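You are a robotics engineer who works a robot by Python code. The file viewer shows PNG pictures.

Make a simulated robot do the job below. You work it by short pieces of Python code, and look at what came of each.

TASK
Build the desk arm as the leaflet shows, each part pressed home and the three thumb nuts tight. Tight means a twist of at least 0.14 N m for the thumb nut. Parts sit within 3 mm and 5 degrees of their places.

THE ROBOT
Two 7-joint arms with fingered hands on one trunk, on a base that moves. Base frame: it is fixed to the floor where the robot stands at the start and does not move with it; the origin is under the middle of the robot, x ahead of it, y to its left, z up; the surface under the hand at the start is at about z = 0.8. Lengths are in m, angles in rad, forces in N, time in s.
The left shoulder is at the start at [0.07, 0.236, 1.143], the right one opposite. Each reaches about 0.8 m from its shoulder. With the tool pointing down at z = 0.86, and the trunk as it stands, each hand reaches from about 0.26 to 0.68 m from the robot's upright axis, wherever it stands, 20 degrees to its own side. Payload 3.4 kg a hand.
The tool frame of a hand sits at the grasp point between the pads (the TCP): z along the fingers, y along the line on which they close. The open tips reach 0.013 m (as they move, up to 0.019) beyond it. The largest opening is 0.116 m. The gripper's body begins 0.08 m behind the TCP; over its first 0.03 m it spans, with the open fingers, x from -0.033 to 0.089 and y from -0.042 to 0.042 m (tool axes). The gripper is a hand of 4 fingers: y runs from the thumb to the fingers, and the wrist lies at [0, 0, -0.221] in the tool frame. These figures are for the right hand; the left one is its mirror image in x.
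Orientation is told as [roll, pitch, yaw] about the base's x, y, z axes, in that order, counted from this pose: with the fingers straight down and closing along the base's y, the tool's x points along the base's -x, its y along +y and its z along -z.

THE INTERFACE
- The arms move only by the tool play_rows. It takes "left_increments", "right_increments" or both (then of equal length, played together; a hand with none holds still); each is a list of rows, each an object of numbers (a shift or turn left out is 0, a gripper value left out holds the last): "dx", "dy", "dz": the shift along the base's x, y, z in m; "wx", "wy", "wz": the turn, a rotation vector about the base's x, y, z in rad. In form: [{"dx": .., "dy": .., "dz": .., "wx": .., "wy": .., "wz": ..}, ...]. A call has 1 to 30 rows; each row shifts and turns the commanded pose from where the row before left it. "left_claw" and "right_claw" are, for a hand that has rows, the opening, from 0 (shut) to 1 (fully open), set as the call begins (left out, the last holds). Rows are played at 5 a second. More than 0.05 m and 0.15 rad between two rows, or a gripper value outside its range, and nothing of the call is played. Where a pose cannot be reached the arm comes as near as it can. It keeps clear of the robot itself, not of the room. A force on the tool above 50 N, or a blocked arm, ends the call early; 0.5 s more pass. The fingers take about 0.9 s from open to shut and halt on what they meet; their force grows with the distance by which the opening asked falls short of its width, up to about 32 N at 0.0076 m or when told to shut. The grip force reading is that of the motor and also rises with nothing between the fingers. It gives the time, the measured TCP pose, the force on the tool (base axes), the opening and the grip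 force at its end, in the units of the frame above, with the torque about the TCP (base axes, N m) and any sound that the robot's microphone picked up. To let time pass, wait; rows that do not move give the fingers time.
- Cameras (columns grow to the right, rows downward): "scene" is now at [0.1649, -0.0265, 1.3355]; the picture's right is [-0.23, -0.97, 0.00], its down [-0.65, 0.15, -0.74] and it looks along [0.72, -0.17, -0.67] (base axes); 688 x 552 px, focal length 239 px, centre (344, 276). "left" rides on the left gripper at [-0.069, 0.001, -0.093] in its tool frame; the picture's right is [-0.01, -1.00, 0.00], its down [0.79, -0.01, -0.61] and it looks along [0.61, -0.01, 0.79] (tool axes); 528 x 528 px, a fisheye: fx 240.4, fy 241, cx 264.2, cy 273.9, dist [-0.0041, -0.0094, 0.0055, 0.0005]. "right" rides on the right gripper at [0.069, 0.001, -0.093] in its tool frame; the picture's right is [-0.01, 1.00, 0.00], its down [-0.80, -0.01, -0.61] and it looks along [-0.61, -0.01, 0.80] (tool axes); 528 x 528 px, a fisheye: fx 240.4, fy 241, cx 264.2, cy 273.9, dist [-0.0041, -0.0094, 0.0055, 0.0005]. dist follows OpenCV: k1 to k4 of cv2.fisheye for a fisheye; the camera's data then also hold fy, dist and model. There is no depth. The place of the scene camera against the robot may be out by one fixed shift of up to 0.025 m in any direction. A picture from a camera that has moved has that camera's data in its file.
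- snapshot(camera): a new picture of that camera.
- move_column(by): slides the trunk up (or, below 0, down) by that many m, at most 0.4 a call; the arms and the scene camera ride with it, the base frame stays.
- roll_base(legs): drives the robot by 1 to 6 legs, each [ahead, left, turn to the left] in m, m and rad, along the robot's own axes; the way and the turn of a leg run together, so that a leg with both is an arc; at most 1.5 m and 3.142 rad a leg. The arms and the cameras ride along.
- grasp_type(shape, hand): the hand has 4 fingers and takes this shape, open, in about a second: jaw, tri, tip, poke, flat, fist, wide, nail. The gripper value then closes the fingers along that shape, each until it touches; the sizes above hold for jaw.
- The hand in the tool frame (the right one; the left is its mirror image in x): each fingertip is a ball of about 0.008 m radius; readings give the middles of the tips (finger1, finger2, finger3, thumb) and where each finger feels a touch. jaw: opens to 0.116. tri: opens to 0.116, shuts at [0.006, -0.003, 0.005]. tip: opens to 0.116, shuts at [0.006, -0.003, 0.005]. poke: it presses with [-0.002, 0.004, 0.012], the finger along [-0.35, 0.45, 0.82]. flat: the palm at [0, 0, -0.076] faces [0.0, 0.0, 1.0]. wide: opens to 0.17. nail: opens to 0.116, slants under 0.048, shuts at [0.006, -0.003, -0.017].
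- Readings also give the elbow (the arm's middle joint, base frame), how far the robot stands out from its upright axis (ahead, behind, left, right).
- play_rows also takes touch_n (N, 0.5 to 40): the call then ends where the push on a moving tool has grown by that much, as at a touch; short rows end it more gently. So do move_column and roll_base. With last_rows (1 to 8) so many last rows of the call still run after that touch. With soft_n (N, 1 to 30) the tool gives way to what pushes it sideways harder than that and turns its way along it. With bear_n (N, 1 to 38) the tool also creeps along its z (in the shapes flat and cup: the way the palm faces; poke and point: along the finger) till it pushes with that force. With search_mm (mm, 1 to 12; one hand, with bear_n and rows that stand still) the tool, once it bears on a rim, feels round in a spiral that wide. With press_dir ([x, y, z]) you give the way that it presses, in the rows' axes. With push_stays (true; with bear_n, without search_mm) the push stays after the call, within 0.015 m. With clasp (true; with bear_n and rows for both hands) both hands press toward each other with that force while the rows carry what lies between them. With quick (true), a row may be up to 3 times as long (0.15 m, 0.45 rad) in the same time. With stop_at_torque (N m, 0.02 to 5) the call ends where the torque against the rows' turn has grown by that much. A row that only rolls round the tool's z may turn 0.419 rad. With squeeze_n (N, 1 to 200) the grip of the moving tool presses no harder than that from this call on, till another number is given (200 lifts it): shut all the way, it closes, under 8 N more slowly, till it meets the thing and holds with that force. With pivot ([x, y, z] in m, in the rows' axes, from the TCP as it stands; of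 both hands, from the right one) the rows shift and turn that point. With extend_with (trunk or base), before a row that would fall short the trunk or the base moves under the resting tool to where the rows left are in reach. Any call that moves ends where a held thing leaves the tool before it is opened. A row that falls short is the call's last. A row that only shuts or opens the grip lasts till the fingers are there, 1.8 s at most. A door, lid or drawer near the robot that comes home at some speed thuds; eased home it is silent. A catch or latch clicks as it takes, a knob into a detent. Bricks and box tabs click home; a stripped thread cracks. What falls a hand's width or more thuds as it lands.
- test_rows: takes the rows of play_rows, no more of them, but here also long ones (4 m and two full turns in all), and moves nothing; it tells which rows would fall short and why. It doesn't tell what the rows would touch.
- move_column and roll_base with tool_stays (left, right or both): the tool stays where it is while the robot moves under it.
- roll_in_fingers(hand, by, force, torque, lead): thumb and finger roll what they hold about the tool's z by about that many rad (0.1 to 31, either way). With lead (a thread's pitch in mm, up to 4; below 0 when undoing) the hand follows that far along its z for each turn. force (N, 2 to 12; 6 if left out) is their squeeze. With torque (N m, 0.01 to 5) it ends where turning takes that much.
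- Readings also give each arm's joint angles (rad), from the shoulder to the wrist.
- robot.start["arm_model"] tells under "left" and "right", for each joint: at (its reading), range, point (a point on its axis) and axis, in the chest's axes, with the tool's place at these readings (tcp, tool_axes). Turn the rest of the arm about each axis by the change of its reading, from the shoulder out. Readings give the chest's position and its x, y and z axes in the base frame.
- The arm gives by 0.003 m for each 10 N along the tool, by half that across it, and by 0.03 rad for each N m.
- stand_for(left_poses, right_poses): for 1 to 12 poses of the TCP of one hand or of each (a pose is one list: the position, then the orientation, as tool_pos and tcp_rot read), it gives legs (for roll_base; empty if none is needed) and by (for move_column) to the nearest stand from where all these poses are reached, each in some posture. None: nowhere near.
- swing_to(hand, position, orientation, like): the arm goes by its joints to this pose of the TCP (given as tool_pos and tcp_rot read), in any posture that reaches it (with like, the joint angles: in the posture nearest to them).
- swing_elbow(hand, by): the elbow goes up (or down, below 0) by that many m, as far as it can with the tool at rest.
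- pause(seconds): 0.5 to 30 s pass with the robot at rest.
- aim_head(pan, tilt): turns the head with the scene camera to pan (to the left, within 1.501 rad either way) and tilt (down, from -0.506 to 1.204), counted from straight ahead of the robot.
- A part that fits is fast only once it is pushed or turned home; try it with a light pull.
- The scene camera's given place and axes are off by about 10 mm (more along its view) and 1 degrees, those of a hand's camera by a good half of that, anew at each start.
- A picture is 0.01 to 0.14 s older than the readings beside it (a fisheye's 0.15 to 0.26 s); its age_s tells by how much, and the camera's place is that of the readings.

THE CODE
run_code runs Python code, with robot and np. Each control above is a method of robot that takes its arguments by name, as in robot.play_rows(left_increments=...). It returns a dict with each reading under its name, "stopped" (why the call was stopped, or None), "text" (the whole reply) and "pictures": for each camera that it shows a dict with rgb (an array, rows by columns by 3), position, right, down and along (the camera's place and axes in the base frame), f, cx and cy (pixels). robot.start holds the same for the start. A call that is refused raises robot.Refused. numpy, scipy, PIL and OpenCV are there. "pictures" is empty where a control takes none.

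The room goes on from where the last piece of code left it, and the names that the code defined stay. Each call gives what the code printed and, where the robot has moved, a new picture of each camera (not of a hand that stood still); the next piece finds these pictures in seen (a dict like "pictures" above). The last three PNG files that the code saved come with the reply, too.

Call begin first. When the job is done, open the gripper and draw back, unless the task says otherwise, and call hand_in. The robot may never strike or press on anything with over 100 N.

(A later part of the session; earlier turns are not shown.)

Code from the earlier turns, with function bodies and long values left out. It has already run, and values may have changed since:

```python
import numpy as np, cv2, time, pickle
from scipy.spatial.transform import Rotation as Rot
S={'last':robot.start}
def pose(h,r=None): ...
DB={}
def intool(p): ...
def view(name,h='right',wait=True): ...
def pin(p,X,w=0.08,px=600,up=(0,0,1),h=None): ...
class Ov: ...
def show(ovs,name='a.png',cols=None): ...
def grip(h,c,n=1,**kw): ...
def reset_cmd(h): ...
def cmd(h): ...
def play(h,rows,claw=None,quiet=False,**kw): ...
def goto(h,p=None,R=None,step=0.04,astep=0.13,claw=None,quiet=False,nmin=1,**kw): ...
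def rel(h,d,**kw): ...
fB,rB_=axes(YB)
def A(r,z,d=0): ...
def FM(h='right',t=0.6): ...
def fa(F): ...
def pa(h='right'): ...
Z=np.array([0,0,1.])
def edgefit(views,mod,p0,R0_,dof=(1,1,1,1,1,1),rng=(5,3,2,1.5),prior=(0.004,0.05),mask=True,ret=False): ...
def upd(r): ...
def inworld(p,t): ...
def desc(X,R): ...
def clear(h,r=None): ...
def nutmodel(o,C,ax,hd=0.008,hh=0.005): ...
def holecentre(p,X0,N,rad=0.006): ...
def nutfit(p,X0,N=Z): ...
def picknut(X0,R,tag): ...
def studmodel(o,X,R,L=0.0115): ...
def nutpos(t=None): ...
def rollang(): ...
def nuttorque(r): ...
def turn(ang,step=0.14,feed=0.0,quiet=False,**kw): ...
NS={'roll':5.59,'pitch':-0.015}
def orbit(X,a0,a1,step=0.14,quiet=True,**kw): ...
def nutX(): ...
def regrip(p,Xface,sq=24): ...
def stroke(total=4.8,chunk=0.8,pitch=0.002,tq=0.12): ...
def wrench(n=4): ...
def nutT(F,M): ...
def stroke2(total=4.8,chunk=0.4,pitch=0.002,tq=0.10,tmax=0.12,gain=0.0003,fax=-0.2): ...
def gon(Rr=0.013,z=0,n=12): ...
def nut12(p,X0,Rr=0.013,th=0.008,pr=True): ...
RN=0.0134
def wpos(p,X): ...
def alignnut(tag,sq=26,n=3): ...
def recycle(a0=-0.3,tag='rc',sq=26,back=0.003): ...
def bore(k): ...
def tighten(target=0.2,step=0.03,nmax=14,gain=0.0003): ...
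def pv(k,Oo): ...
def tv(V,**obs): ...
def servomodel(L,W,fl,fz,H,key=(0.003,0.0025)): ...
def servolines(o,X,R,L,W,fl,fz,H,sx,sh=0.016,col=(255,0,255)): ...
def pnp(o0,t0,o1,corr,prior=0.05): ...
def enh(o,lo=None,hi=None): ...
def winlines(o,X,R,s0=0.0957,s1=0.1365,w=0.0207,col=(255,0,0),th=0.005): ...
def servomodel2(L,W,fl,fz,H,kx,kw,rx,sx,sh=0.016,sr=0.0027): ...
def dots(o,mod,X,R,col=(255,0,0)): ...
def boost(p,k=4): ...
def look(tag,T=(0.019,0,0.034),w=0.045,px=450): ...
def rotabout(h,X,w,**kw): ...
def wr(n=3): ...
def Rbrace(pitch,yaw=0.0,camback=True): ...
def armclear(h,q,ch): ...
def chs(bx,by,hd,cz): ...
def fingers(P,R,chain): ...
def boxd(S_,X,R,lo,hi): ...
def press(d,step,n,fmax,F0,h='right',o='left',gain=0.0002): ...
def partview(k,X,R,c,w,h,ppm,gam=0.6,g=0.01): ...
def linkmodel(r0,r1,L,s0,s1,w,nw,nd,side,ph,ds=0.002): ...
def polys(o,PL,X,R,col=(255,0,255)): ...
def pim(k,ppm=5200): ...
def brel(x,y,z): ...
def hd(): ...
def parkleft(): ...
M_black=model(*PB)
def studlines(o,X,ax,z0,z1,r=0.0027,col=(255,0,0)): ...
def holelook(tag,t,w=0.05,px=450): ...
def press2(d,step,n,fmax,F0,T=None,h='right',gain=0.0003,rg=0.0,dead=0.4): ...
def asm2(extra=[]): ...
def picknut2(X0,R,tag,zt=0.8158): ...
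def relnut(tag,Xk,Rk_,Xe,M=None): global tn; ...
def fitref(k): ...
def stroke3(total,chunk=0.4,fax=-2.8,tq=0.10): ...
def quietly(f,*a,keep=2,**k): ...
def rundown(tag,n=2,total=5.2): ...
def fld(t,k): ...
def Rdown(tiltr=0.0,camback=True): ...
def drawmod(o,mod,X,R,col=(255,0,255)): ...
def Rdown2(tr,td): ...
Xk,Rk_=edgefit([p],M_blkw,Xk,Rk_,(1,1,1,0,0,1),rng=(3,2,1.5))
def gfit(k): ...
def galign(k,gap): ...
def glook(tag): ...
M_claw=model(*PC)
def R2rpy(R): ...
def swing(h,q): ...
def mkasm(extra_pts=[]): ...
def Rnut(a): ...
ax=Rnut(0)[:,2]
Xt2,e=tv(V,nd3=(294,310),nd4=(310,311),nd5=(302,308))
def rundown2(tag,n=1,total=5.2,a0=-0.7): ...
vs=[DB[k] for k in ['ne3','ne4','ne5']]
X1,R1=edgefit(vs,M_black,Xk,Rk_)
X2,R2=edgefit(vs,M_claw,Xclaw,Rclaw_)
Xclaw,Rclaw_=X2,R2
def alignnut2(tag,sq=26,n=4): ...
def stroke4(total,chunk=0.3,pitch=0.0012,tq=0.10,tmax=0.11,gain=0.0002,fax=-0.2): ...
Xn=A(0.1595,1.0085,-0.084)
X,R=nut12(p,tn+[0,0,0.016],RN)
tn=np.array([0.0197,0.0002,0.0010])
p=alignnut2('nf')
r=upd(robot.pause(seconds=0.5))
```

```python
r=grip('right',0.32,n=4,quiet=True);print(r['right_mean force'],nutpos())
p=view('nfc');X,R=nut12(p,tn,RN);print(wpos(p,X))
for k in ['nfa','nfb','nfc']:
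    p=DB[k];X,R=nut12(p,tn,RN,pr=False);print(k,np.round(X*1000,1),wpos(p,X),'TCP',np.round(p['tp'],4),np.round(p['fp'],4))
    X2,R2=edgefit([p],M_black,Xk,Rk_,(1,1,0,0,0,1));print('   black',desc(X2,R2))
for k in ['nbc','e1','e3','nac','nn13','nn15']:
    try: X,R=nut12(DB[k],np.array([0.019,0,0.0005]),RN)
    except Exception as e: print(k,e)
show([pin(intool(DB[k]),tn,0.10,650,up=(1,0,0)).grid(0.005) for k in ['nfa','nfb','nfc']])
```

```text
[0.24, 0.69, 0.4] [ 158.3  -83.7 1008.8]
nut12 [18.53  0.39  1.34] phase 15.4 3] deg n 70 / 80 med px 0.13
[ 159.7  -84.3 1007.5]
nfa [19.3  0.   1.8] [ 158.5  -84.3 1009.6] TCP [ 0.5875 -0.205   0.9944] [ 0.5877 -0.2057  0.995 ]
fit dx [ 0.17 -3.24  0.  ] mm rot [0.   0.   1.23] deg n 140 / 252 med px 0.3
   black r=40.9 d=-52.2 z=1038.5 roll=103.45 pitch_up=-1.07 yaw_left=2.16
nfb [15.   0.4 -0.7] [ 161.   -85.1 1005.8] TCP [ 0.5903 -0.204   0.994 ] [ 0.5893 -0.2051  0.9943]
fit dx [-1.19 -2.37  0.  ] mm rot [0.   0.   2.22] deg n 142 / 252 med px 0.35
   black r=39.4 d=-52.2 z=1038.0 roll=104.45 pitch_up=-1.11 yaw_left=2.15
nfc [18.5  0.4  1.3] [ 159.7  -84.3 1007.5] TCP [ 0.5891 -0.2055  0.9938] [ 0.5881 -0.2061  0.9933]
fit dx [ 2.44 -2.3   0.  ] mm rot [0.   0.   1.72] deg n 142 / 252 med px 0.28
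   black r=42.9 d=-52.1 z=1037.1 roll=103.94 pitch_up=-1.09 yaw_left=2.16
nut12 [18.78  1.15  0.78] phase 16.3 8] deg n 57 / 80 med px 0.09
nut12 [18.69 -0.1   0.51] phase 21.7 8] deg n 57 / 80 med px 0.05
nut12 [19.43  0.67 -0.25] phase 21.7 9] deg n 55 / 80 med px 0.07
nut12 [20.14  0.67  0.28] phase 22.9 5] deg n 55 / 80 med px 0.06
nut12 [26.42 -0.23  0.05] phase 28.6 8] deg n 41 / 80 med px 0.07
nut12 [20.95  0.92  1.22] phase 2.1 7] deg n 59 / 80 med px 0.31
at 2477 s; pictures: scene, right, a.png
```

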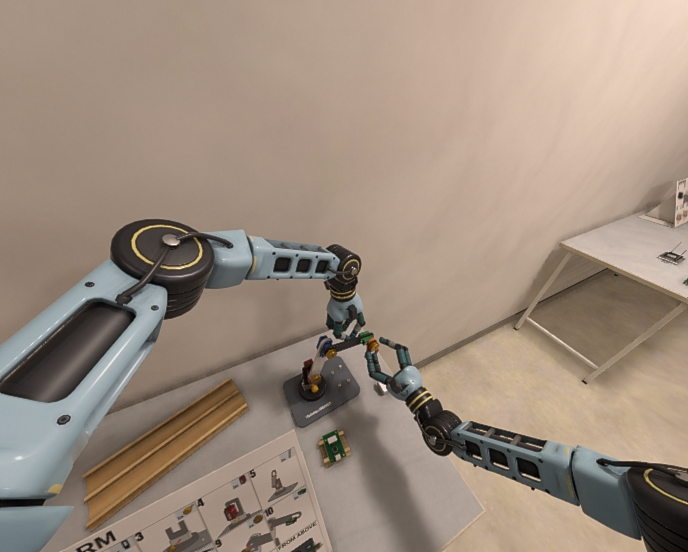

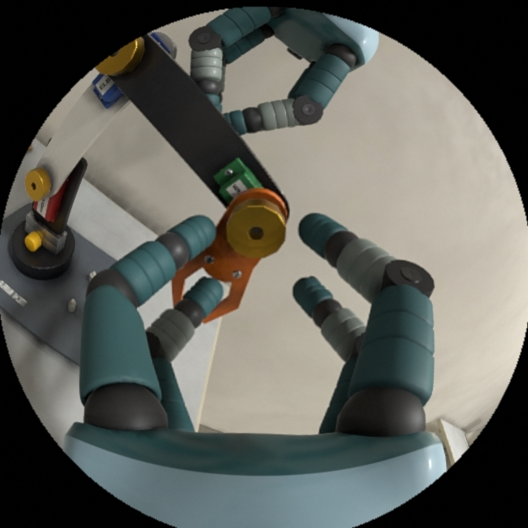

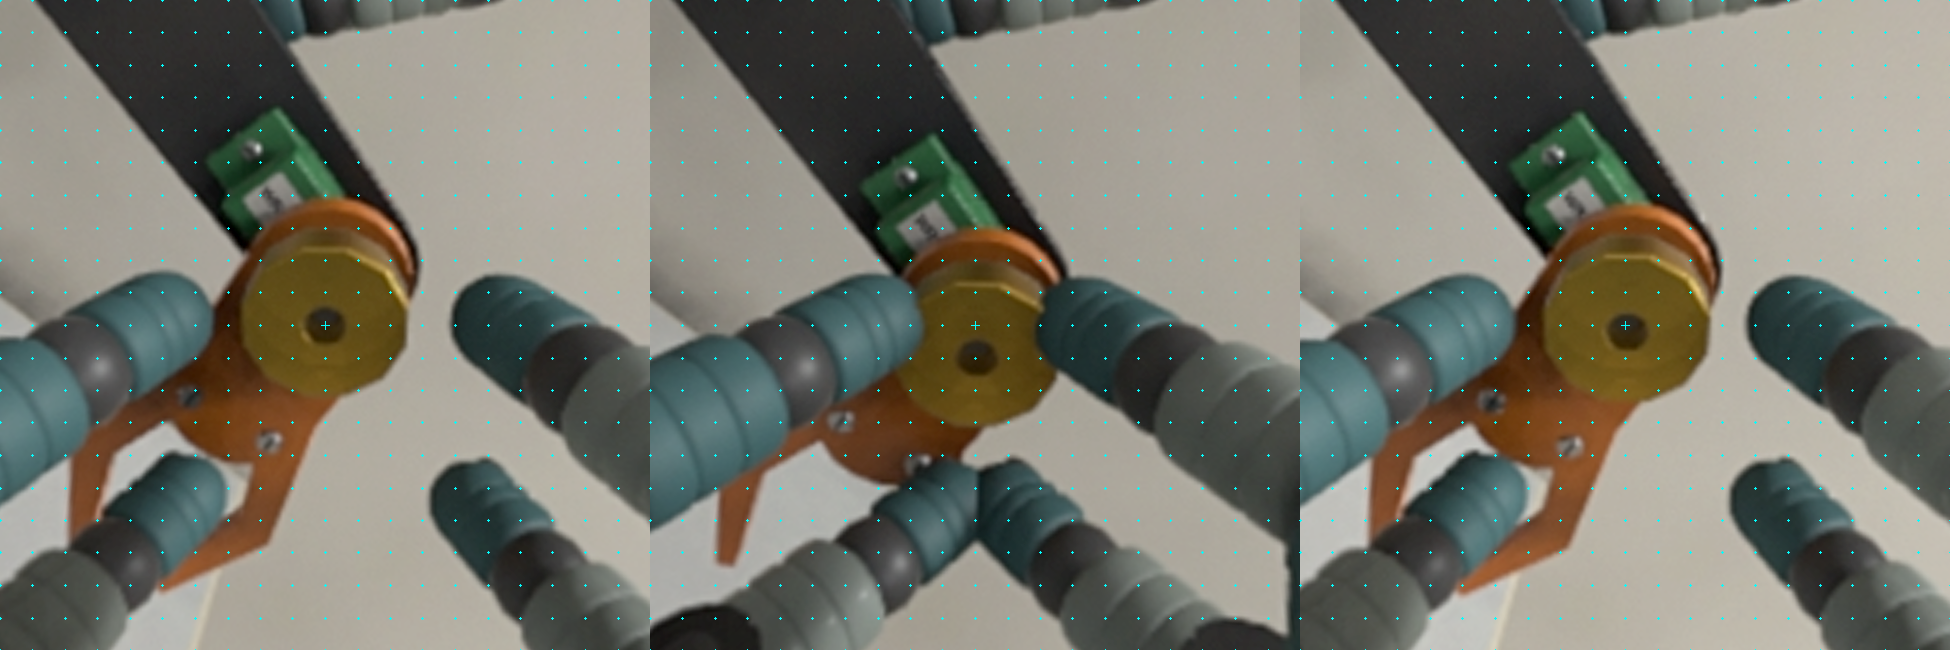

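```python
tn=np.array([0.0192,0.0002,0.0010])
def alignnut2(tag,sq=26,n=4,pht=None):
    for it in range(n):
        p=view(tag+'a');X,R=nut12(p,tn,RN,pr=False);e=X-tn;ph=np.degrees(Rot.from_matrix(R).as_rotvec()[2])%30
        dph=0 if pht is None else (ph-pht+7.5)%15-7.5
        print('err',np.round(e*1000,2),'world',wpos(p,X),'phase',round(ph,1))
        assert np.linalg.norm(e)<0.012
        if np.linalg.norm(e[:2])<0.00045 and abs(e[2])<0.0009 and abs(dph)<2: break
        k=1.0 if it==0 else 0.7
        cp,cR=cmd('right');da=np.radians(dph)*k;Rn=cR@Rot.from_euler('z',da).as_matrix();NS['roll']+=da
        r=goto('right',cp+cR@(tn+k*e)-Rn@tn,Rn,quiet=True,touch_n=3,step=0.004);assert not r['stopped']
    r=grip('right',0.0,n=7,squeeze_n=sq,quiet=True); print('grip',nutpos(),fa(np.array(r['right_mean force'])),r['right_gripper_width'],r['right_grip_force'],r.get('right_touch'),r['right_fingertips'])
    p=view(tag+'b');X,R=nut12(p,tn,RN);return X
X=alignnut2('nf',sq=9,pht=7.5)
if abs(X[0]-0.019)<0.0015: print(stroke4(2.1)); X,R=nut12(view('nfd'),tn,RN)
```

```text
err [-0.45  0.15  0.47] world [ 159.6  -84.2 1007.7] phase 15.1
err [ 0.46 -0.29 -0.15] world [ 159.1  -83.6 1008.4] phase 22.6
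err [ 0.46 -0.33 -0.03] world [ 159.2  -83.5 1008.4] phase 22.8
err [-0.3   0.32  0.11] world [ 159.5  -84.1 1008.2] phase 22.4
grip [ 158.5  -84.4 1008.2] [-0.  -0.2  0.1] 0.0152 9.0 [[0.0171, 0.0129, 0.0039], None, None, [0.0207, -0.0142, 0.0037]] [[0.0193, 0.019, 0.004], [-0.0189, 0.0062, 0.0049], [-0.0193, -0.0049, 0.0053], [0.0181, -0.0185, 0.0038]]
nut12 [19.42  0.32  0.25] phase 22.9 5] deg n 52 / 80 med px 0.07
roll -0.54 [ 158.3  -83.4 1008.3] Ft [0.2 0.2 0.5] T -0.023 w 0.0154 [[16.8, 12.7, 3.6], [19.3, -12.9, 3.8]]  
roll -0.24 [ 158.8  -83.5 1008. ] Ft [0.3 0.5 0.1] T 0.010 w 0.0154 [[17.1, 13.7, 3.8], [18.9, -13.3, 4.2]]  
roll 0.06 [ 159.3  -83.5 1010.3] Ft [ 0.   0.3 -0.1] T -0.028 w 0.0154 [[17.1, 13.4, 4.4], [18.8, -13.1, 3.7]]  
roll 0.36 [ 158.5  -83.  1006.8] Ft [0.8 0.2 0.2] T -0.053 w 0.0154 [[17.3, 13.0, 4.3], [18.1, -13.0, 3.8]]  
roll 0.66 [ 159.   -82.8 1008.8] Ft [ 0.3  0.2 -0.1] T -0.063 w 0.0154 [[16.9, 13.3, 3.6], [19.7, -13.6, 3.3]]  
roll 0.95 [ 159.2  -83.2 1008.6] Ft [-0.   0.1  0.2] T -0.035 w 0.0154 [[17.1, 12.7, 4.3], [18.4, -13.5, 4.3]]  
roll 1.26 [ 158.   -82.6 1009.2] Ft [0.  0.4 0.2] T -0.047 w 0.0154 [[17.2, 12.8, 4.9], [18.5, -12.5, 4.4]]  
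free
nut12 [19.48  0.35  0.14] phase 23.1 7] deg n 56 / 80 med px 0.08
at 2493 s; pictures: scene, right
```

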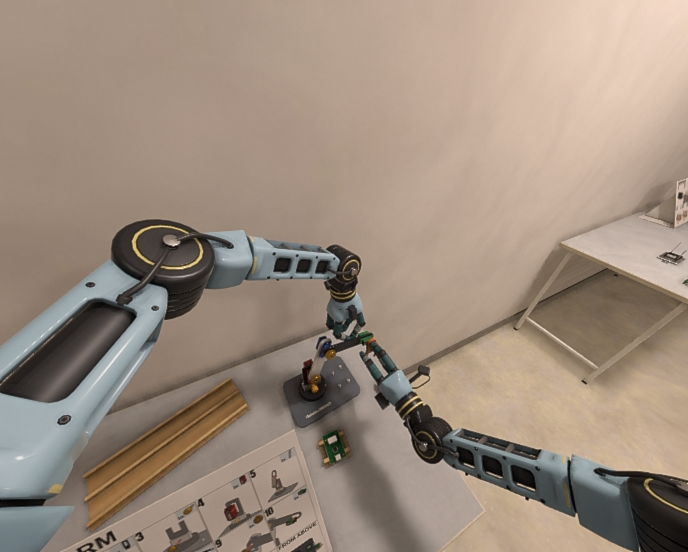

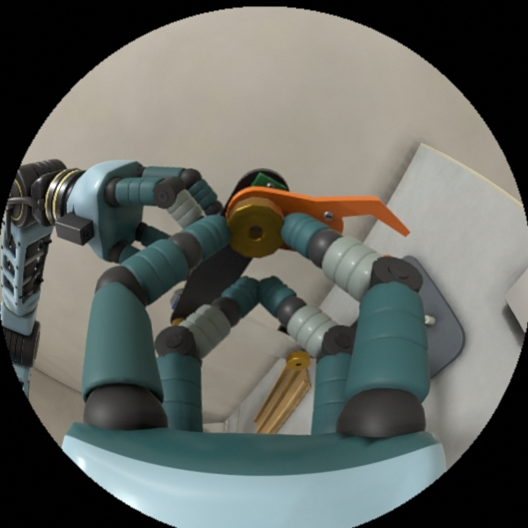

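```python
def runlight(end=4.5):
    X,R=nut12(view('nfd'),tn,RN,pr=False);ph0=np.degrees(Rot.from_matrix(R).as_rotvec()[2])%30
    while NS['roll']<end-0.3:
        s=stroke4(0.6)
        X,R=nut12(view('nfd'),tn,RN,pr=False);ph=np.degrees(Rot.from_matrix(R).as_rotvec()[2])%30
        print('   ',s,np.round(X*1000,1),round(ph,1))
        if s!='free' or abs(X[0]-0.0192)>0.0018 or abs((ph-ph0+15)%30-15)>4: return False
    return True
print(runlight())
```

```text
roll 1.56 [ 157.8  -81.8 1008.2] Ft [-0.5  0.9  0.2] T -0.057 w 0.0154 [[17.3, 12.7, 4.0], [18.9, -13.8, 4.4]]  
roll 1.86 [ 157.5  -82.7 1008.9] Ft [-0.2  0.6  0.6] T -0.021 w 0.0154 [[17.1, 13.4, 3.9], [19.7, -13.4, 4.4]]  
    free [19.6  0.2  0.1] 24.6
roll 2.16 [ 157.3  -82.4 1008.4] Ft [0.2 1.2 0.6] T -0.013 w 0.0155 [[17.3, 13.5, 4.1], [18.8, -12.7, 3.8]]  
roll 2.47 [ 157.7  -83.2 1006.8] Ft [-0.   0.4  0.2] T -0.039 w 0.0154 [[17.6, 12.3, 3.9], [20.2, -13.7, 3.5]]  
    free [19.7  0.2  0.4] 26.9
roll 2.76 [ 157.5  -82.6 1007. ] Ft [0.6 0.9 0.3] T -0.027 w 0.0154 [[17.0, 13.3, 4.2], [20.0, -12.3, 3.6]]  
roll 3.06 [ 157.6  -82.7 1007.1] Ft [0.9 0.7 0.5] T -0.033 w 0.0154 [[17.0, 12.9, 3.6], [19.2, -12.4, 4.3]]  
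    free [19.1  0.4  1.1] 21.3
roll 3.36 [ 157.8  -83.3 1006.3] Ft [0.7 1.1 0.6] T -0.001 w 0.0154 [[17.2, 12.5, 4.1], [19.2, -13.4, 4.0]]  
roll 3.66 [ 157.8  -81.7 1007.3] Ft [0.3 0.2 0.2] T -0.034 w 0.0154 [[17.1, 12.6, 4.4], [19.2, -14.1, 4.5]]  
    free [19.7  0.2 -0.3] 25.1
roll 3.96 [ 157.5  -81.5 1007.4] Ft [ 0.9 -0.   0.3] T -0.001 w 0.0154 [[17.0, 13.4, 3.0], [18.4, -12.7, 4.0]]  
roll 4.26 [ 156.8  -82.8 1007.4] Ft [0.3 0.6 0.3] T -0.024 w 0.0154 [[17.2, 12.6, 3.2], [19.4, -12.2, 4.0]]  
    free [19.4 -0.   0.6] 24.2
True
at 2511 s; pictures: scene, right
```

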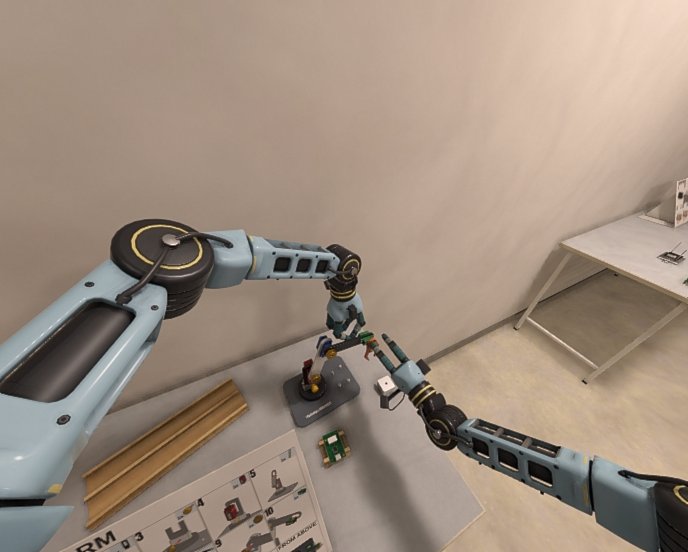

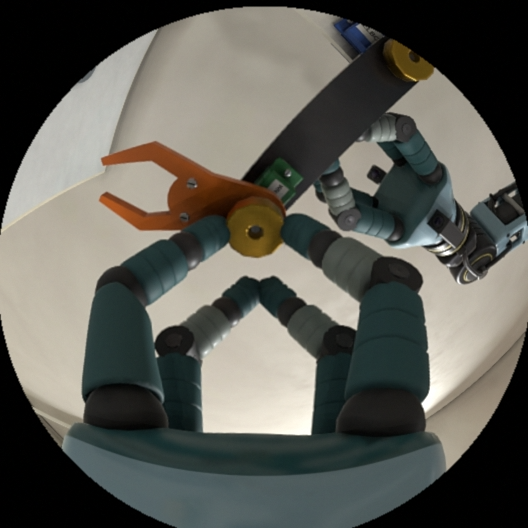

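```python
def recycle2(a0,sq,pht=None,tag='nf'):
    Xc=cmd('right')[0]+cmd('right')[1]@tn
    r=grip('right',0.32,n=4,quiet=True);assert np.linalg.norm(r['right_mean force'])<2
    r=rel('right',-0.003*ax,quiet=True);assert not r['stopped']
    r=orbit(Xc-0.003*ax,NS['roll'],a0);assert not r['stopped']
    return alignnut2(tag,sq,pht=pht)
X=recycle2(NS['roll']-1.5*np.pi,9,7.5)
if abs(X[0]-0.0192)<0.0015: print(runlight())
```

```text
err [1.32 0.29 2.54] world [ 159.1  -83.3 1009. ] phase 24.1
err [-0.52  0.72 -0.43] world [ 158.3  -83.7 1008.9] phase 22.9
err [ 0.82 -0.04 -0.09] world [ 158.8  -83.3 1008.5] phase 21.8
err [ 0.03 -0.89 -0.41] world [ 158.5  -83.2 1009.6] phase 23.4
grip [ 158.   -82.7 1008.7] [-0.3  0.2 -0.1] 0.0154 9.6 [[0.0171, 0.0146, 0.0033], None, None, [0.0205, -0.0134, 0.004]] [[0.0182, 0.0197, 0.0038], [-0.0185, 0.006, 0.004], [-0.019, -0.0056, 0.004], [0.0188, -0.018, 0.0044]]
nut12 [19.67  1.11 -0.07] phase 24.4 61] deg n 59 / 80 med px 0.1
roll -0.11 [ 156.7  -82.7 1009.6] Ft [0.  0.2 0.9] T -0.045 w 0.0146 [[16.7, 13.6, 4.1], [20.0, -13.0, 4.0]]  
roll 0.19 [ 156.4  -83.4 1008.9] Ft [0.9 1.1 0.7] T -0.063 w 0.0146 [[17.4, 14.4, 4.7], [20.6, -12.5, 4.4]]  
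    free [19.8  1.7  0.1] 24.7
roll 0.49 [ 156.8  -83.9 1009.9] Ft [0.6 0.9 0.7] T -0.018 w 0.0146 [[16.6, 14.2, 4.7], [20.0, -12.3, 3.6]]  
roll 0.78 [ 156.4  -83.1 1008.6] Ft [1.3 0.5 0.4] T -0.040 w 0.0146 [[16.8, 14.0, 3.8], [20.0, -12.1, 3.1]]  
    free [20.   1.6  0.2] 25.4
roll 1.08 [ 157.8  -82.9 1009.1] Ft [ 1.  -0.6  0.6] T -0.007 w 0.0146 [[16.7, 13.7, 3.9], [20.2, -12.2, 4.7]]  
roll 1.39 [ 157.4  -81.6 1010.1] Ft [ 0.7  0.7 -0. ] T -0.033 w 0.0146 [[16.5, 13.7, 4.3], [19.6, -11.4, 4.1]]  
    free [19.8  1.6  0.3] 25.1
roll 1.68 [ 156.9  -84.3 1010.5] Ft [0.1 0.1 0.7] T 0.008 w 0.0146 [[16.8, 13.7, 4.0], [20.0, -12.6, 3.8]]  
roll 1.98 [ 156.3  -82.8 1010.8] Ft [ 0.9 -0.1  0.2] T -0.048 w 0.0146 [[17.1, 13.9, 4.3], [19.6, -12.4, 3.5]]  
    free [19.7  1.4  0.5] 24.7
roll 2.28 [ 157.1  -83.5 1009.4] Ft [0.7 0.1 0.4] T -0.100 w 0.0146 [[17.1, 13.7, 3.9], [19.5, -11.7, 3.6]]  
roll 2.58 [ 157.9  -82.2 1009.2] Ft [ 0.1 -0.6  0.2] T -0.079 w 0.0144 [[20.0, 12.8, 3.8], [18.9, -12.6, 3.4]]  
    free [21.9  1.3  0.9] 6.7
False
at 2545 s; pictures: scene, right
```

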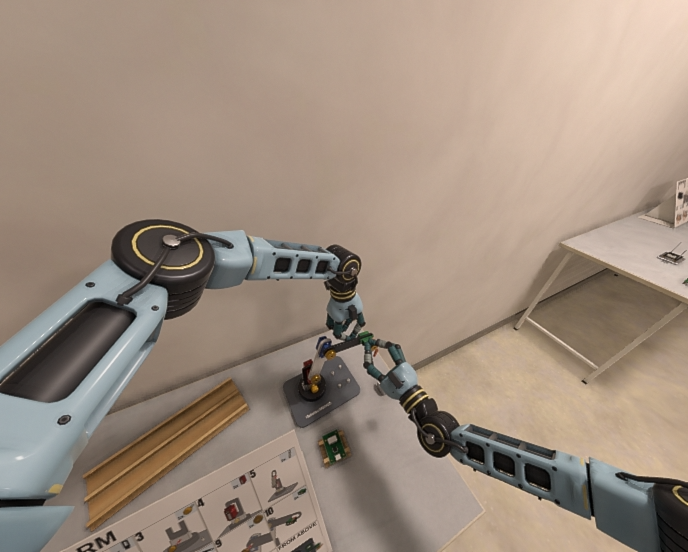

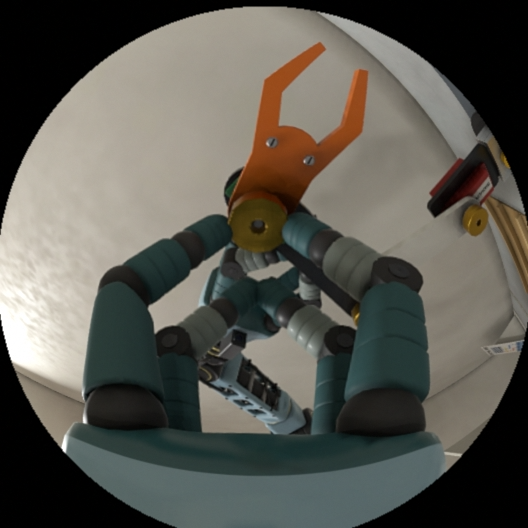

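```python
X=recycle2(0.55,24,7.5)
F,M=wrench(4);print(np.round(F,2),round(nutT(F,M),3),S['last']['right_gripper_width'],S['last']['right_grip_force'],S['last'].get('right_touch'),NS['roll'])
X,R=nut12(view('nfd'),tn,RN)
if abs(X[0]-0.0192)>0.002: grip('right',0.32,n=4)
```

```text
err [0.57 2.03 2.42] world [ 159.4  -83.4 1009. ] phase 4.1
err [-0.46  0.36  0.19] world [ 159.5  -82.4 1008.7] phase 5.5
err [0.21 0.09 0.33] world [ 159.1  -82.  1008.6] phase 6.8
grip [ 158.9  -81.7 1008.2] [-0.1  0.2  0.1] 0.0139 24.1 [[0.0196, 0.0123, 0.0041], None, None, [0.018, -0.0117, 0.0029]] [[0.0188, 0.0176, 0.0041], [-0.0191, 0.0047, 0.0038], [-0.019, -0.0047, 0.0041], [0.018, -0.0169, 0.0042]]
nut12 [19.4   1.03  0.18] phase 7.6 7] deg n 57 / 80 med px 0.09
[0.63 0.16 0.13] 0.024 0.0139 24.1 [[0.0195, 0.013, 0.004], None, None, [0.0178, -0.0115, 0.004]] 0.4655069197985042
nut12 [19.39  1.04  0.17] phase 7.5 2] deg n 56 / 80 med px 0.08
at 2559 s; pictures: scene, right
```

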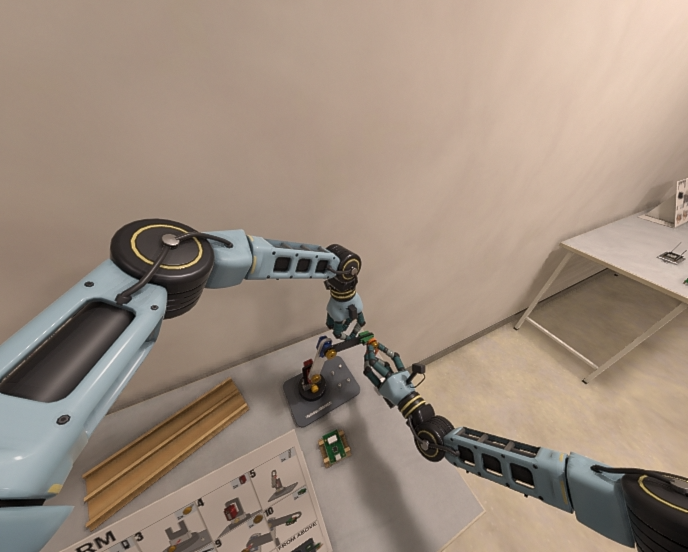

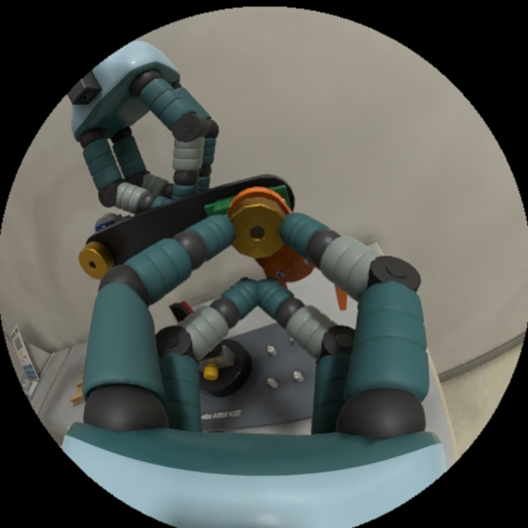

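```python
def tighten2(target=0.195,step=0.03,nmax=16):
    for i in range(nmax):
        p,R=cmd('right');a=R[:,2]
        rows=[dict(zip(['wx','wy','wz'],map(float,a*step)))]+[{}]*2
        r=play('right',rows,quiet=True,pivot=[float(x) for x in R@tn]);NS['roll']+=step
        F,M=wrench(4);r=S['last'];X,Rr=nut12(view('nfd',wait=False),tn,RN,pr=False);ph=np.degrees(Rot.from_matrix(Rr).as_rotvec()[2])%30
        Rt=pose('right')[1];T=float((M-np.cross(Rt@X,F))@Rt[:,2])
        tch=[np.round(np.array(t)*1000,1).tolist() for t in r.get('right_touch',[]) if t is not None]
        print('roll %.2f'%NS['roll'],'Ft',np.round(R.T@F,1),'T %.3f'%T,'w',r['right_gripper_width'],'g',r['right_grip_force'],tch,np.round(X*1000,1),round(ph,1))
        if -T>target or abs(X[0]-0.0192)>0.0022 or np.linalg.norm(F)>4: break
    return T
T=tighten2()
```

```text
roll 0.50 Ft [-0.2 -0.5  0.6] T -0.065 w 0.014 g 24.5 [[18.2, 13.2, 4.0], [19.1, -11.4, 3.8]] [19.7  0.9  0. ] 7.1
roll 0.53 Ft [ 0.1 -0.1  0.9] T -0.097 w 0.014 g 24.3 [[18.7, 13.1, 4.4], [18.5, -12.4, 3.9]] [19.5  0.7  0.2] 5.2
roll 0.56 Ft [0.3 0.2 0.7] T -0.108 w 0.014 g 24.2 [[18.1, 13.1, 3.4], [17.5, -12.5, 3.9]] [19.3  0.7  0.2] 3.3
roll 0.59 Ft [1.1 0.8 0.3] T -0.156 w 0.014 g 24.0 [[17.8, 12.7, 3.3], [18.1, -12.1, 4.3]] [19.5  0.7  0.1] 4.3
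roll 0.62 Ft [0.3 0.4 0.7] T -0.158 w 0.0138 g 24.0 [[18.8, 11.6, 4.0], [19.0, -13.1, 3.9]] [19.4  0.4  0.2] 3.7
roll 0.65 Ft [1.2 0.8 0.6] T -0.159 w 0.0138 g 24.2 [[17.7, 12.1, 3.6], [18.2, -13.9, 3.3]] [19.6  0.3  0.2] 3.1
roll 0.68 Ft [0.2 0.8 0.4] T -0.197 w 0.0138 g 24.1 [[18.2, 12.5, 4.0], [19.0, -13.2, 4.9]] [19.4  0.4  0.2] 3.1
at 2579 s; pictures: scene, right
```

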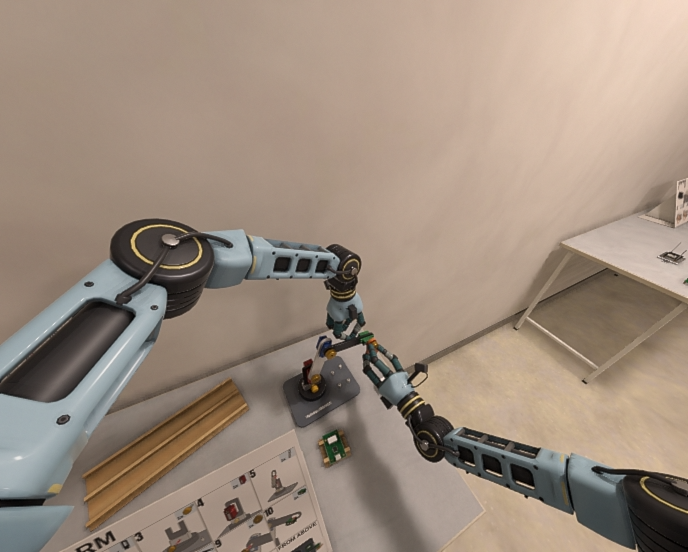

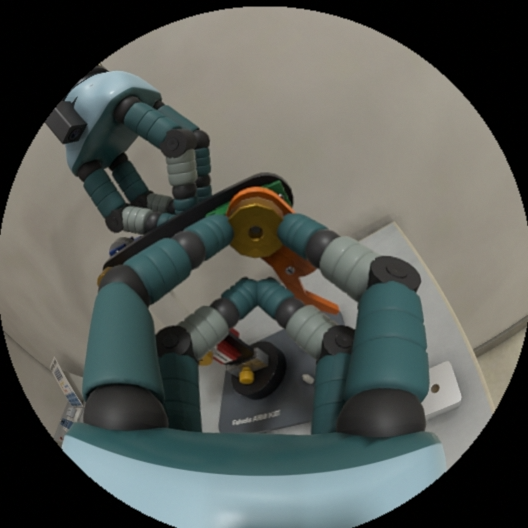

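```python
F,M=wrench(12);T=nutT(F,M);print(np.round(F,2),round(T,3))
if -T<0.19:
    tighten2(0.19,nmax=1);F,M=wrench(12);T=nutT(F,M);print(np.round(F,2),round(T,3))
if -T<0.19:
    tighten2(0.19,nmax=1);F,M=wrench(12);T=nutT(F,M);print(np.round(F,2),round(T,3))
```

```text
[ 0.5  -0.45 -0.29] -0.18
roll 0.71 Ft [0.3 0.7 0.7] T -0.198 w 0.0138 g 23.8 [[17.7, 12.0, 4.0], [18.7, -12.9, 3.8]] [19.4  0.3  0.3] 2.0
[ 0.79 -0.79 -0.14] -0.196
at 2594 s; pictures: scene
```

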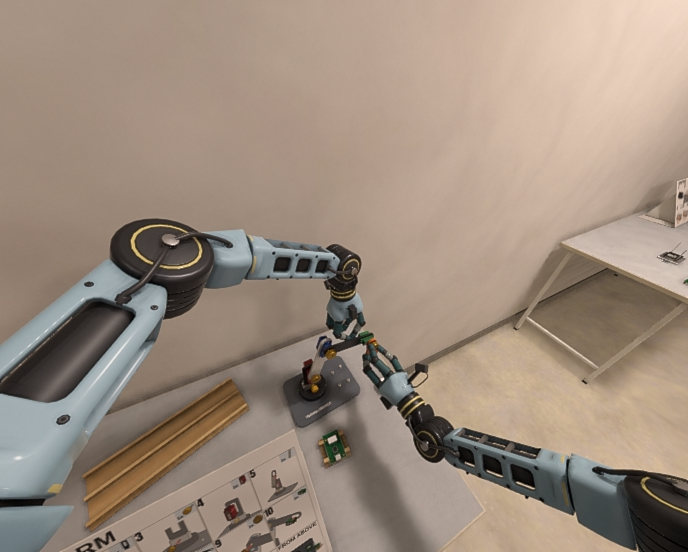

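```python
def letgo():
    p,R=cmd('right')
    play('right',[dict(zip(['wx','wy','wz'],map(float,-R[:,2]*0.025)))]+[{}]*2,quiet=True,pivot=[float(x) for x in R@tn]);NS['roll']-=0.025
    r=grip('right',0.32,n=4,quiet=True);print(r['right_mean force']);assert np.linalg.norm(r['right_mean force'])<2
    r=rel('right',-0.03*ax,step=0.005,touch_n=2,quiet=True);assert not r['stopped']
letgo()
view('ng0')
Xn2=A(0.0415,1.036,-0.066)
r=orbit(Xn2-0.048*ax,NS['roll'],0.15);assert not r['stopped']
r=orbit(Xn2-0.022*ax,0.15,0.15);assert not r['stopped']
p=view('ng1');X,R=nut12(p,tn+[0,0,0.022],RN);print(wpos(p,X))
o=pin(intool(p),tn+[0,0,0.02],0.06,600,up=(1,0,0));o.line(X+np.array(gon(RN))@R.T)
show([o,pin(intool(DB['ng0']),tn+[0,0,0.03],0.06,600,up=(1,0,0))])
```

```text
[0.0, -0.16, -0.31]
nut12 [20.14  0.9  24.75] phase 18.7 28] deg n 79 / 80 med px 0.1
[  42.1  -64.1 1037.5]
at 2601 s; pictures: scene, right, a.png
```

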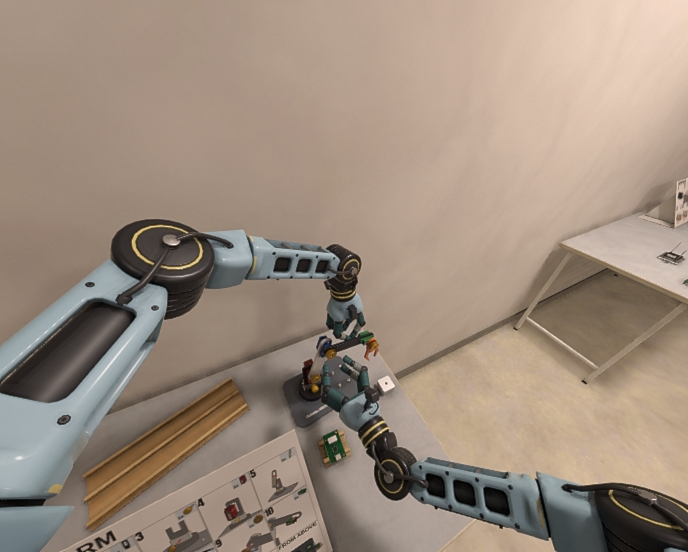

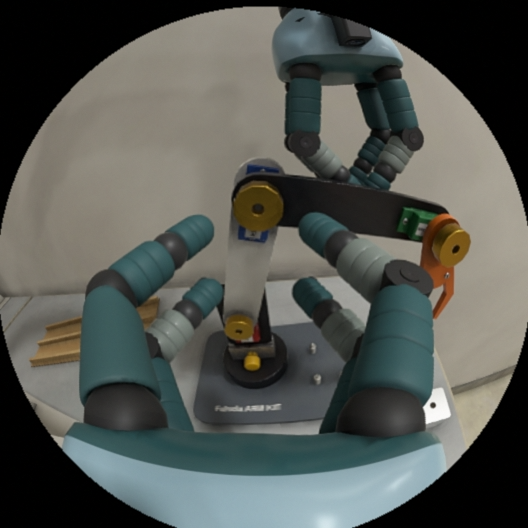

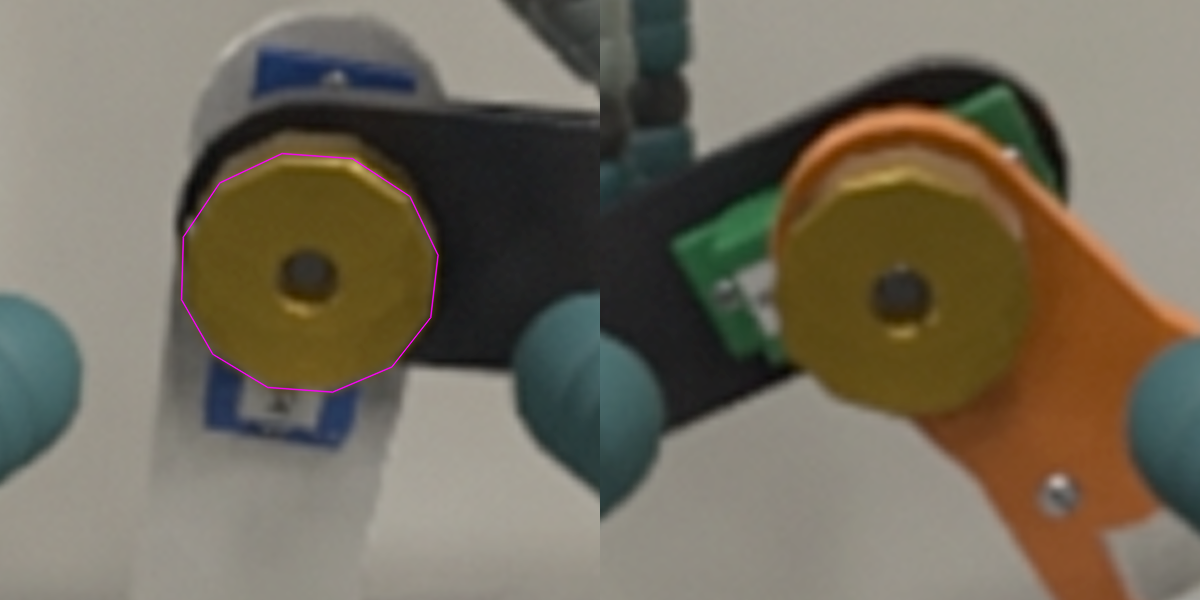

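```python
r=rel('right',p['fR']@(X-tn-[0,0,0.003]),step=0.003,touch_n=2,quiet=True);assert not r['stopped']
X=alignnut2('nf',24,pht=7.5)
F,M=wrench(4);print(np.round(F,2),round(nutT(F,M),3))
X,R=nut12(view('nfd'),tn,RN)
if abs(X[0]-0.0192)>0.002: grip('right',0.32,n=4)
else:
    T=tighten2(0.185,step=0.02,nmax=8)
    F,M=wrench(10);T=nutT(F,M);print(np.round(F,2),round(T,3))
```

```text
err [ 0.26 -0.28  2.59] world [  42.7  -64.6 1036.8] phase 17.9
err [-0.22 -0.21  0.21] world [  41.8  -64.1 1036.6] phase 22.9
grip [  40.9  -64.4 1036.8] [-0.2  0.2  0. ] 0.015 24.6 [[0.0199, 0.0135, 0.0039], None, None, [0.0186, -0.0127, 0.0023]] [[0.0189, 0.017, 0.0043], [-0.0192, 0.0039, 0.004], [-0.018, -0.0049, 0.0035], [0.0192, -0.0186, 0.0035]]
nut12 [19.14  0.56  0.02] phase 23.2 2] deg n 58 / 80 med px 0.09
[0.81 0.55 0.07] 0.109
nut12 [19.21  0.5  -0.12] phase 23.0 9] deg n 56 / 80 med px 0.08
roll 0.09 Ft [-0.  -0.5  0.5] T 0.139 w 0.0153 g 24.0 [[20.2, 13.4, 2.9], [17.0, -12.9, 3.5]] [18.9  0.2 -0.2] 20.7
roll 0.11 Ft [ 0.  -0.8  1.2] T 0.109 w 0.0152 g 24.1 [[19.9, 13.3, 3.6], [16.8, -12.9, 2.2]] [19. -0.  0.] 20.9
roll 0.13 Ft [-0.2 -0.9  1.3] T 0.061 w 0.0152 g 24.2 [[20.3, 12.9, 3.2], [16.2, -12.8, 2.7]] [18.9  0.  -0.1] 19.5
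roll 0.15 Ft [-0.3 -0.6  1.1] T 0.040 w 0.0152 g 23.9 [[18.8, 11.9, 2.6], [16.4, -12.5, 3.1]] [18.9  0.  -0.3] 17.0
roll 0.17 Ft [-0.2 -0.2  1.1] T 0.011 w 0.0152 g 24.1 [[18.8, 11.6, 3.2], [16.5, -12.6, 3.3]] [19.   0.1 -0.4] 16.1
roll 0.19 Ft [-0.2 -0.6  1. ] T -0.005 w 0.0152 g 24.1 [[19.2, 12.3, 3.1], [17.0, -13.6, 2.8]] [18.7  0.1 -0. ] 16.0
roll 0.21 Ft [0.1 0.1 1.2] T -0.093 w 0.0152 g 23.8 [[19.3, 11.6, 3.1], [18.1, -13.2, 2.7]] [18.9  0.1 -0.3] 14.8
roll 0.23 Ft [-0.1  0.4  0.9] T -0.092 w 0.0152 g 23.8 [[18.6, 12.0, 2.9], [17.5, -12.9, 2.9]] [18.7 -0.  -0.1] 14.4
[ 0.94 -0.3   0.03] -0.089
at 2638 s; pictures: scene, right
```

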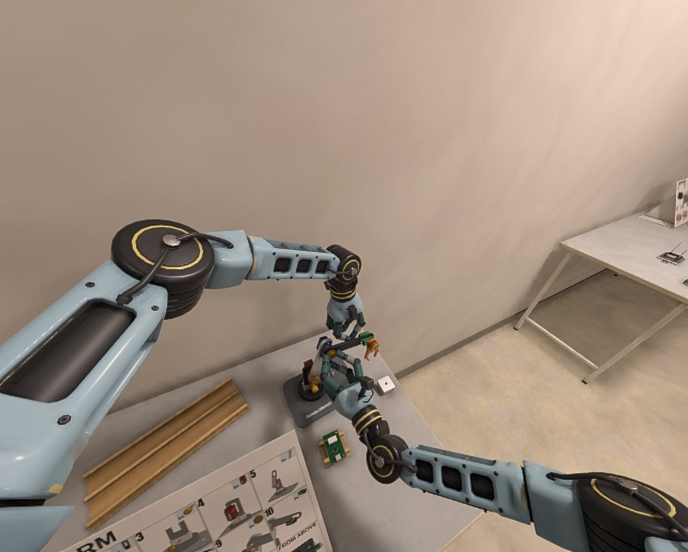

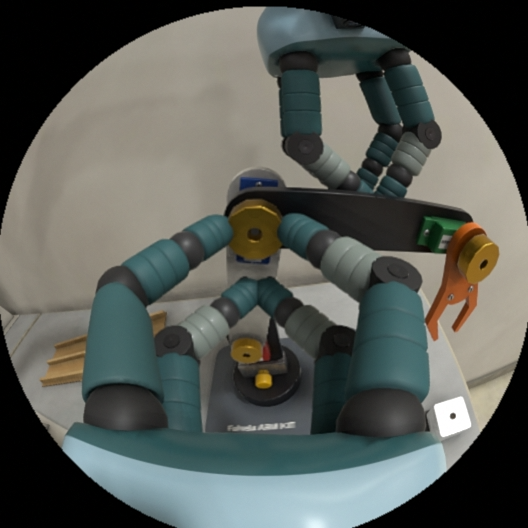

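```python
T=tighten2(0.19,step=0.02,nmax=12)
F,M=wrench(10);T=nutT(F,M);print(np.round(F,2),round(T,3))
```

```text
roll 0.25 Ft [0.1 1.  1.1] T -0.131 w 0.0152 g 24.2 [[18.7, 11.7, 2.5], [18.3, -12.4, 2.9]] [18.6 -0.  -0.2] 13.2
roll 0.27 Ft [0.  0.7 1.2] T -0.124 w 0.0152 g 24.9 [[18.8, 11.6, 2.6], [17.6, -13.2, 2.9]] [18.7  0.  -0.3] 11.3
roll 0.29 Ft [0.3 0.4 1.4] T -0.130 w 0.0152 g 24.1 [[19.8, 12.4, 3.2], [18.5, -12.8, 2.8]] [18.7  0.  -0.3] 10.7
roll 0.31 Ft [0.3 0.9 1.4] T -0.148 w 0.0152 g 23.8 [[19.3, 11.8, 2.6], [17.1, -13.1, 3.2]] [18.7  0.  -0.4] 9.8
roll 0.33 Ft [0.1 0.4 1.1] T -0.157 w 0.0152 g 24.3 [[18.9, 12.3, 2.6], [18.3, -12.5, 2.1]] [18.5  0.1 -0.2] 7.2
roll 0.35 Ft [0.3 0.9 1.2] T -0.186 w 0.0152 g 23.8 [[18.9, 12.0, 2.7], [18.0, -12.4, 2.8]] [18.4  0.1 -0.2] 7.7
roll 0.37 Ft [0.3 0.6 1.4] T -0.194 w 0.0152 g 24.2 [[18.4, 12.3, 3.0], [17.2, -12.3, 2.4]] [18.3  0.1 -0.3] 5.9
[ 1.36 -0.84  0.03] -0.18
at 2662 s; pictures: scene, right
```

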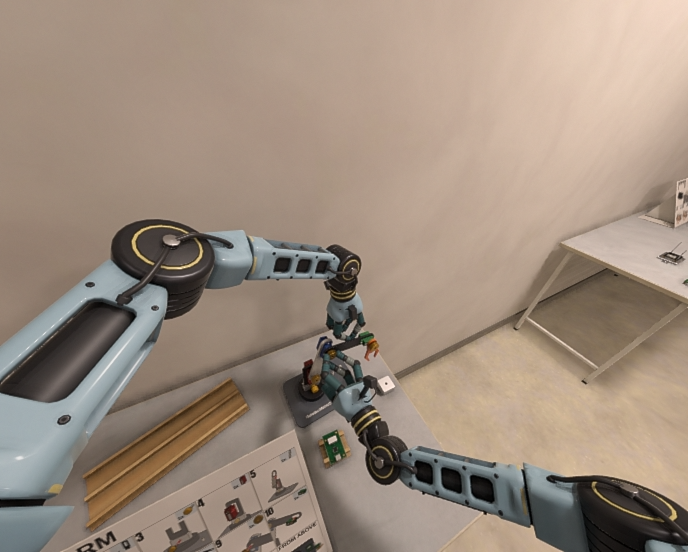

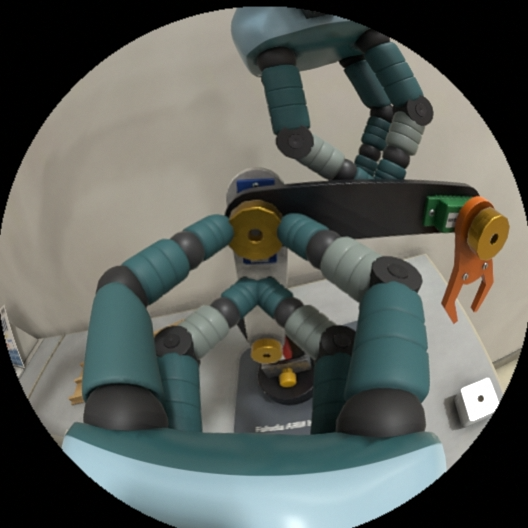

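```python
letgo()
r=rel('right',-0.04*ax,step=0.01,quiet=True)
print(pa('left'),np.round(FM('left'),2))
r=rel('left',0.016*fB-0.002*rB_,step=0.003,touch_n=2.5,quiet=True);assert not r['stopped']
view('so1','left')
r=rel('left',[0,0,0.06],step=0.015,touch_n=3,quiet=True);assert not r['stopped']
view('so2','left')
show([Ov(DB[k],A(0.03,0.809,-0.012),rB_,-fB,0.24,0.18,4000,0.6).grid(0.01) for k in ['so1','so2']])
```

```text
[0.49, 0.18, -0.12]
[ 0.1092 -0.0155  1.0288] [-0.14  0.31 -0.31]
at 2675 s; pictures: scene, right, left, a.png
```

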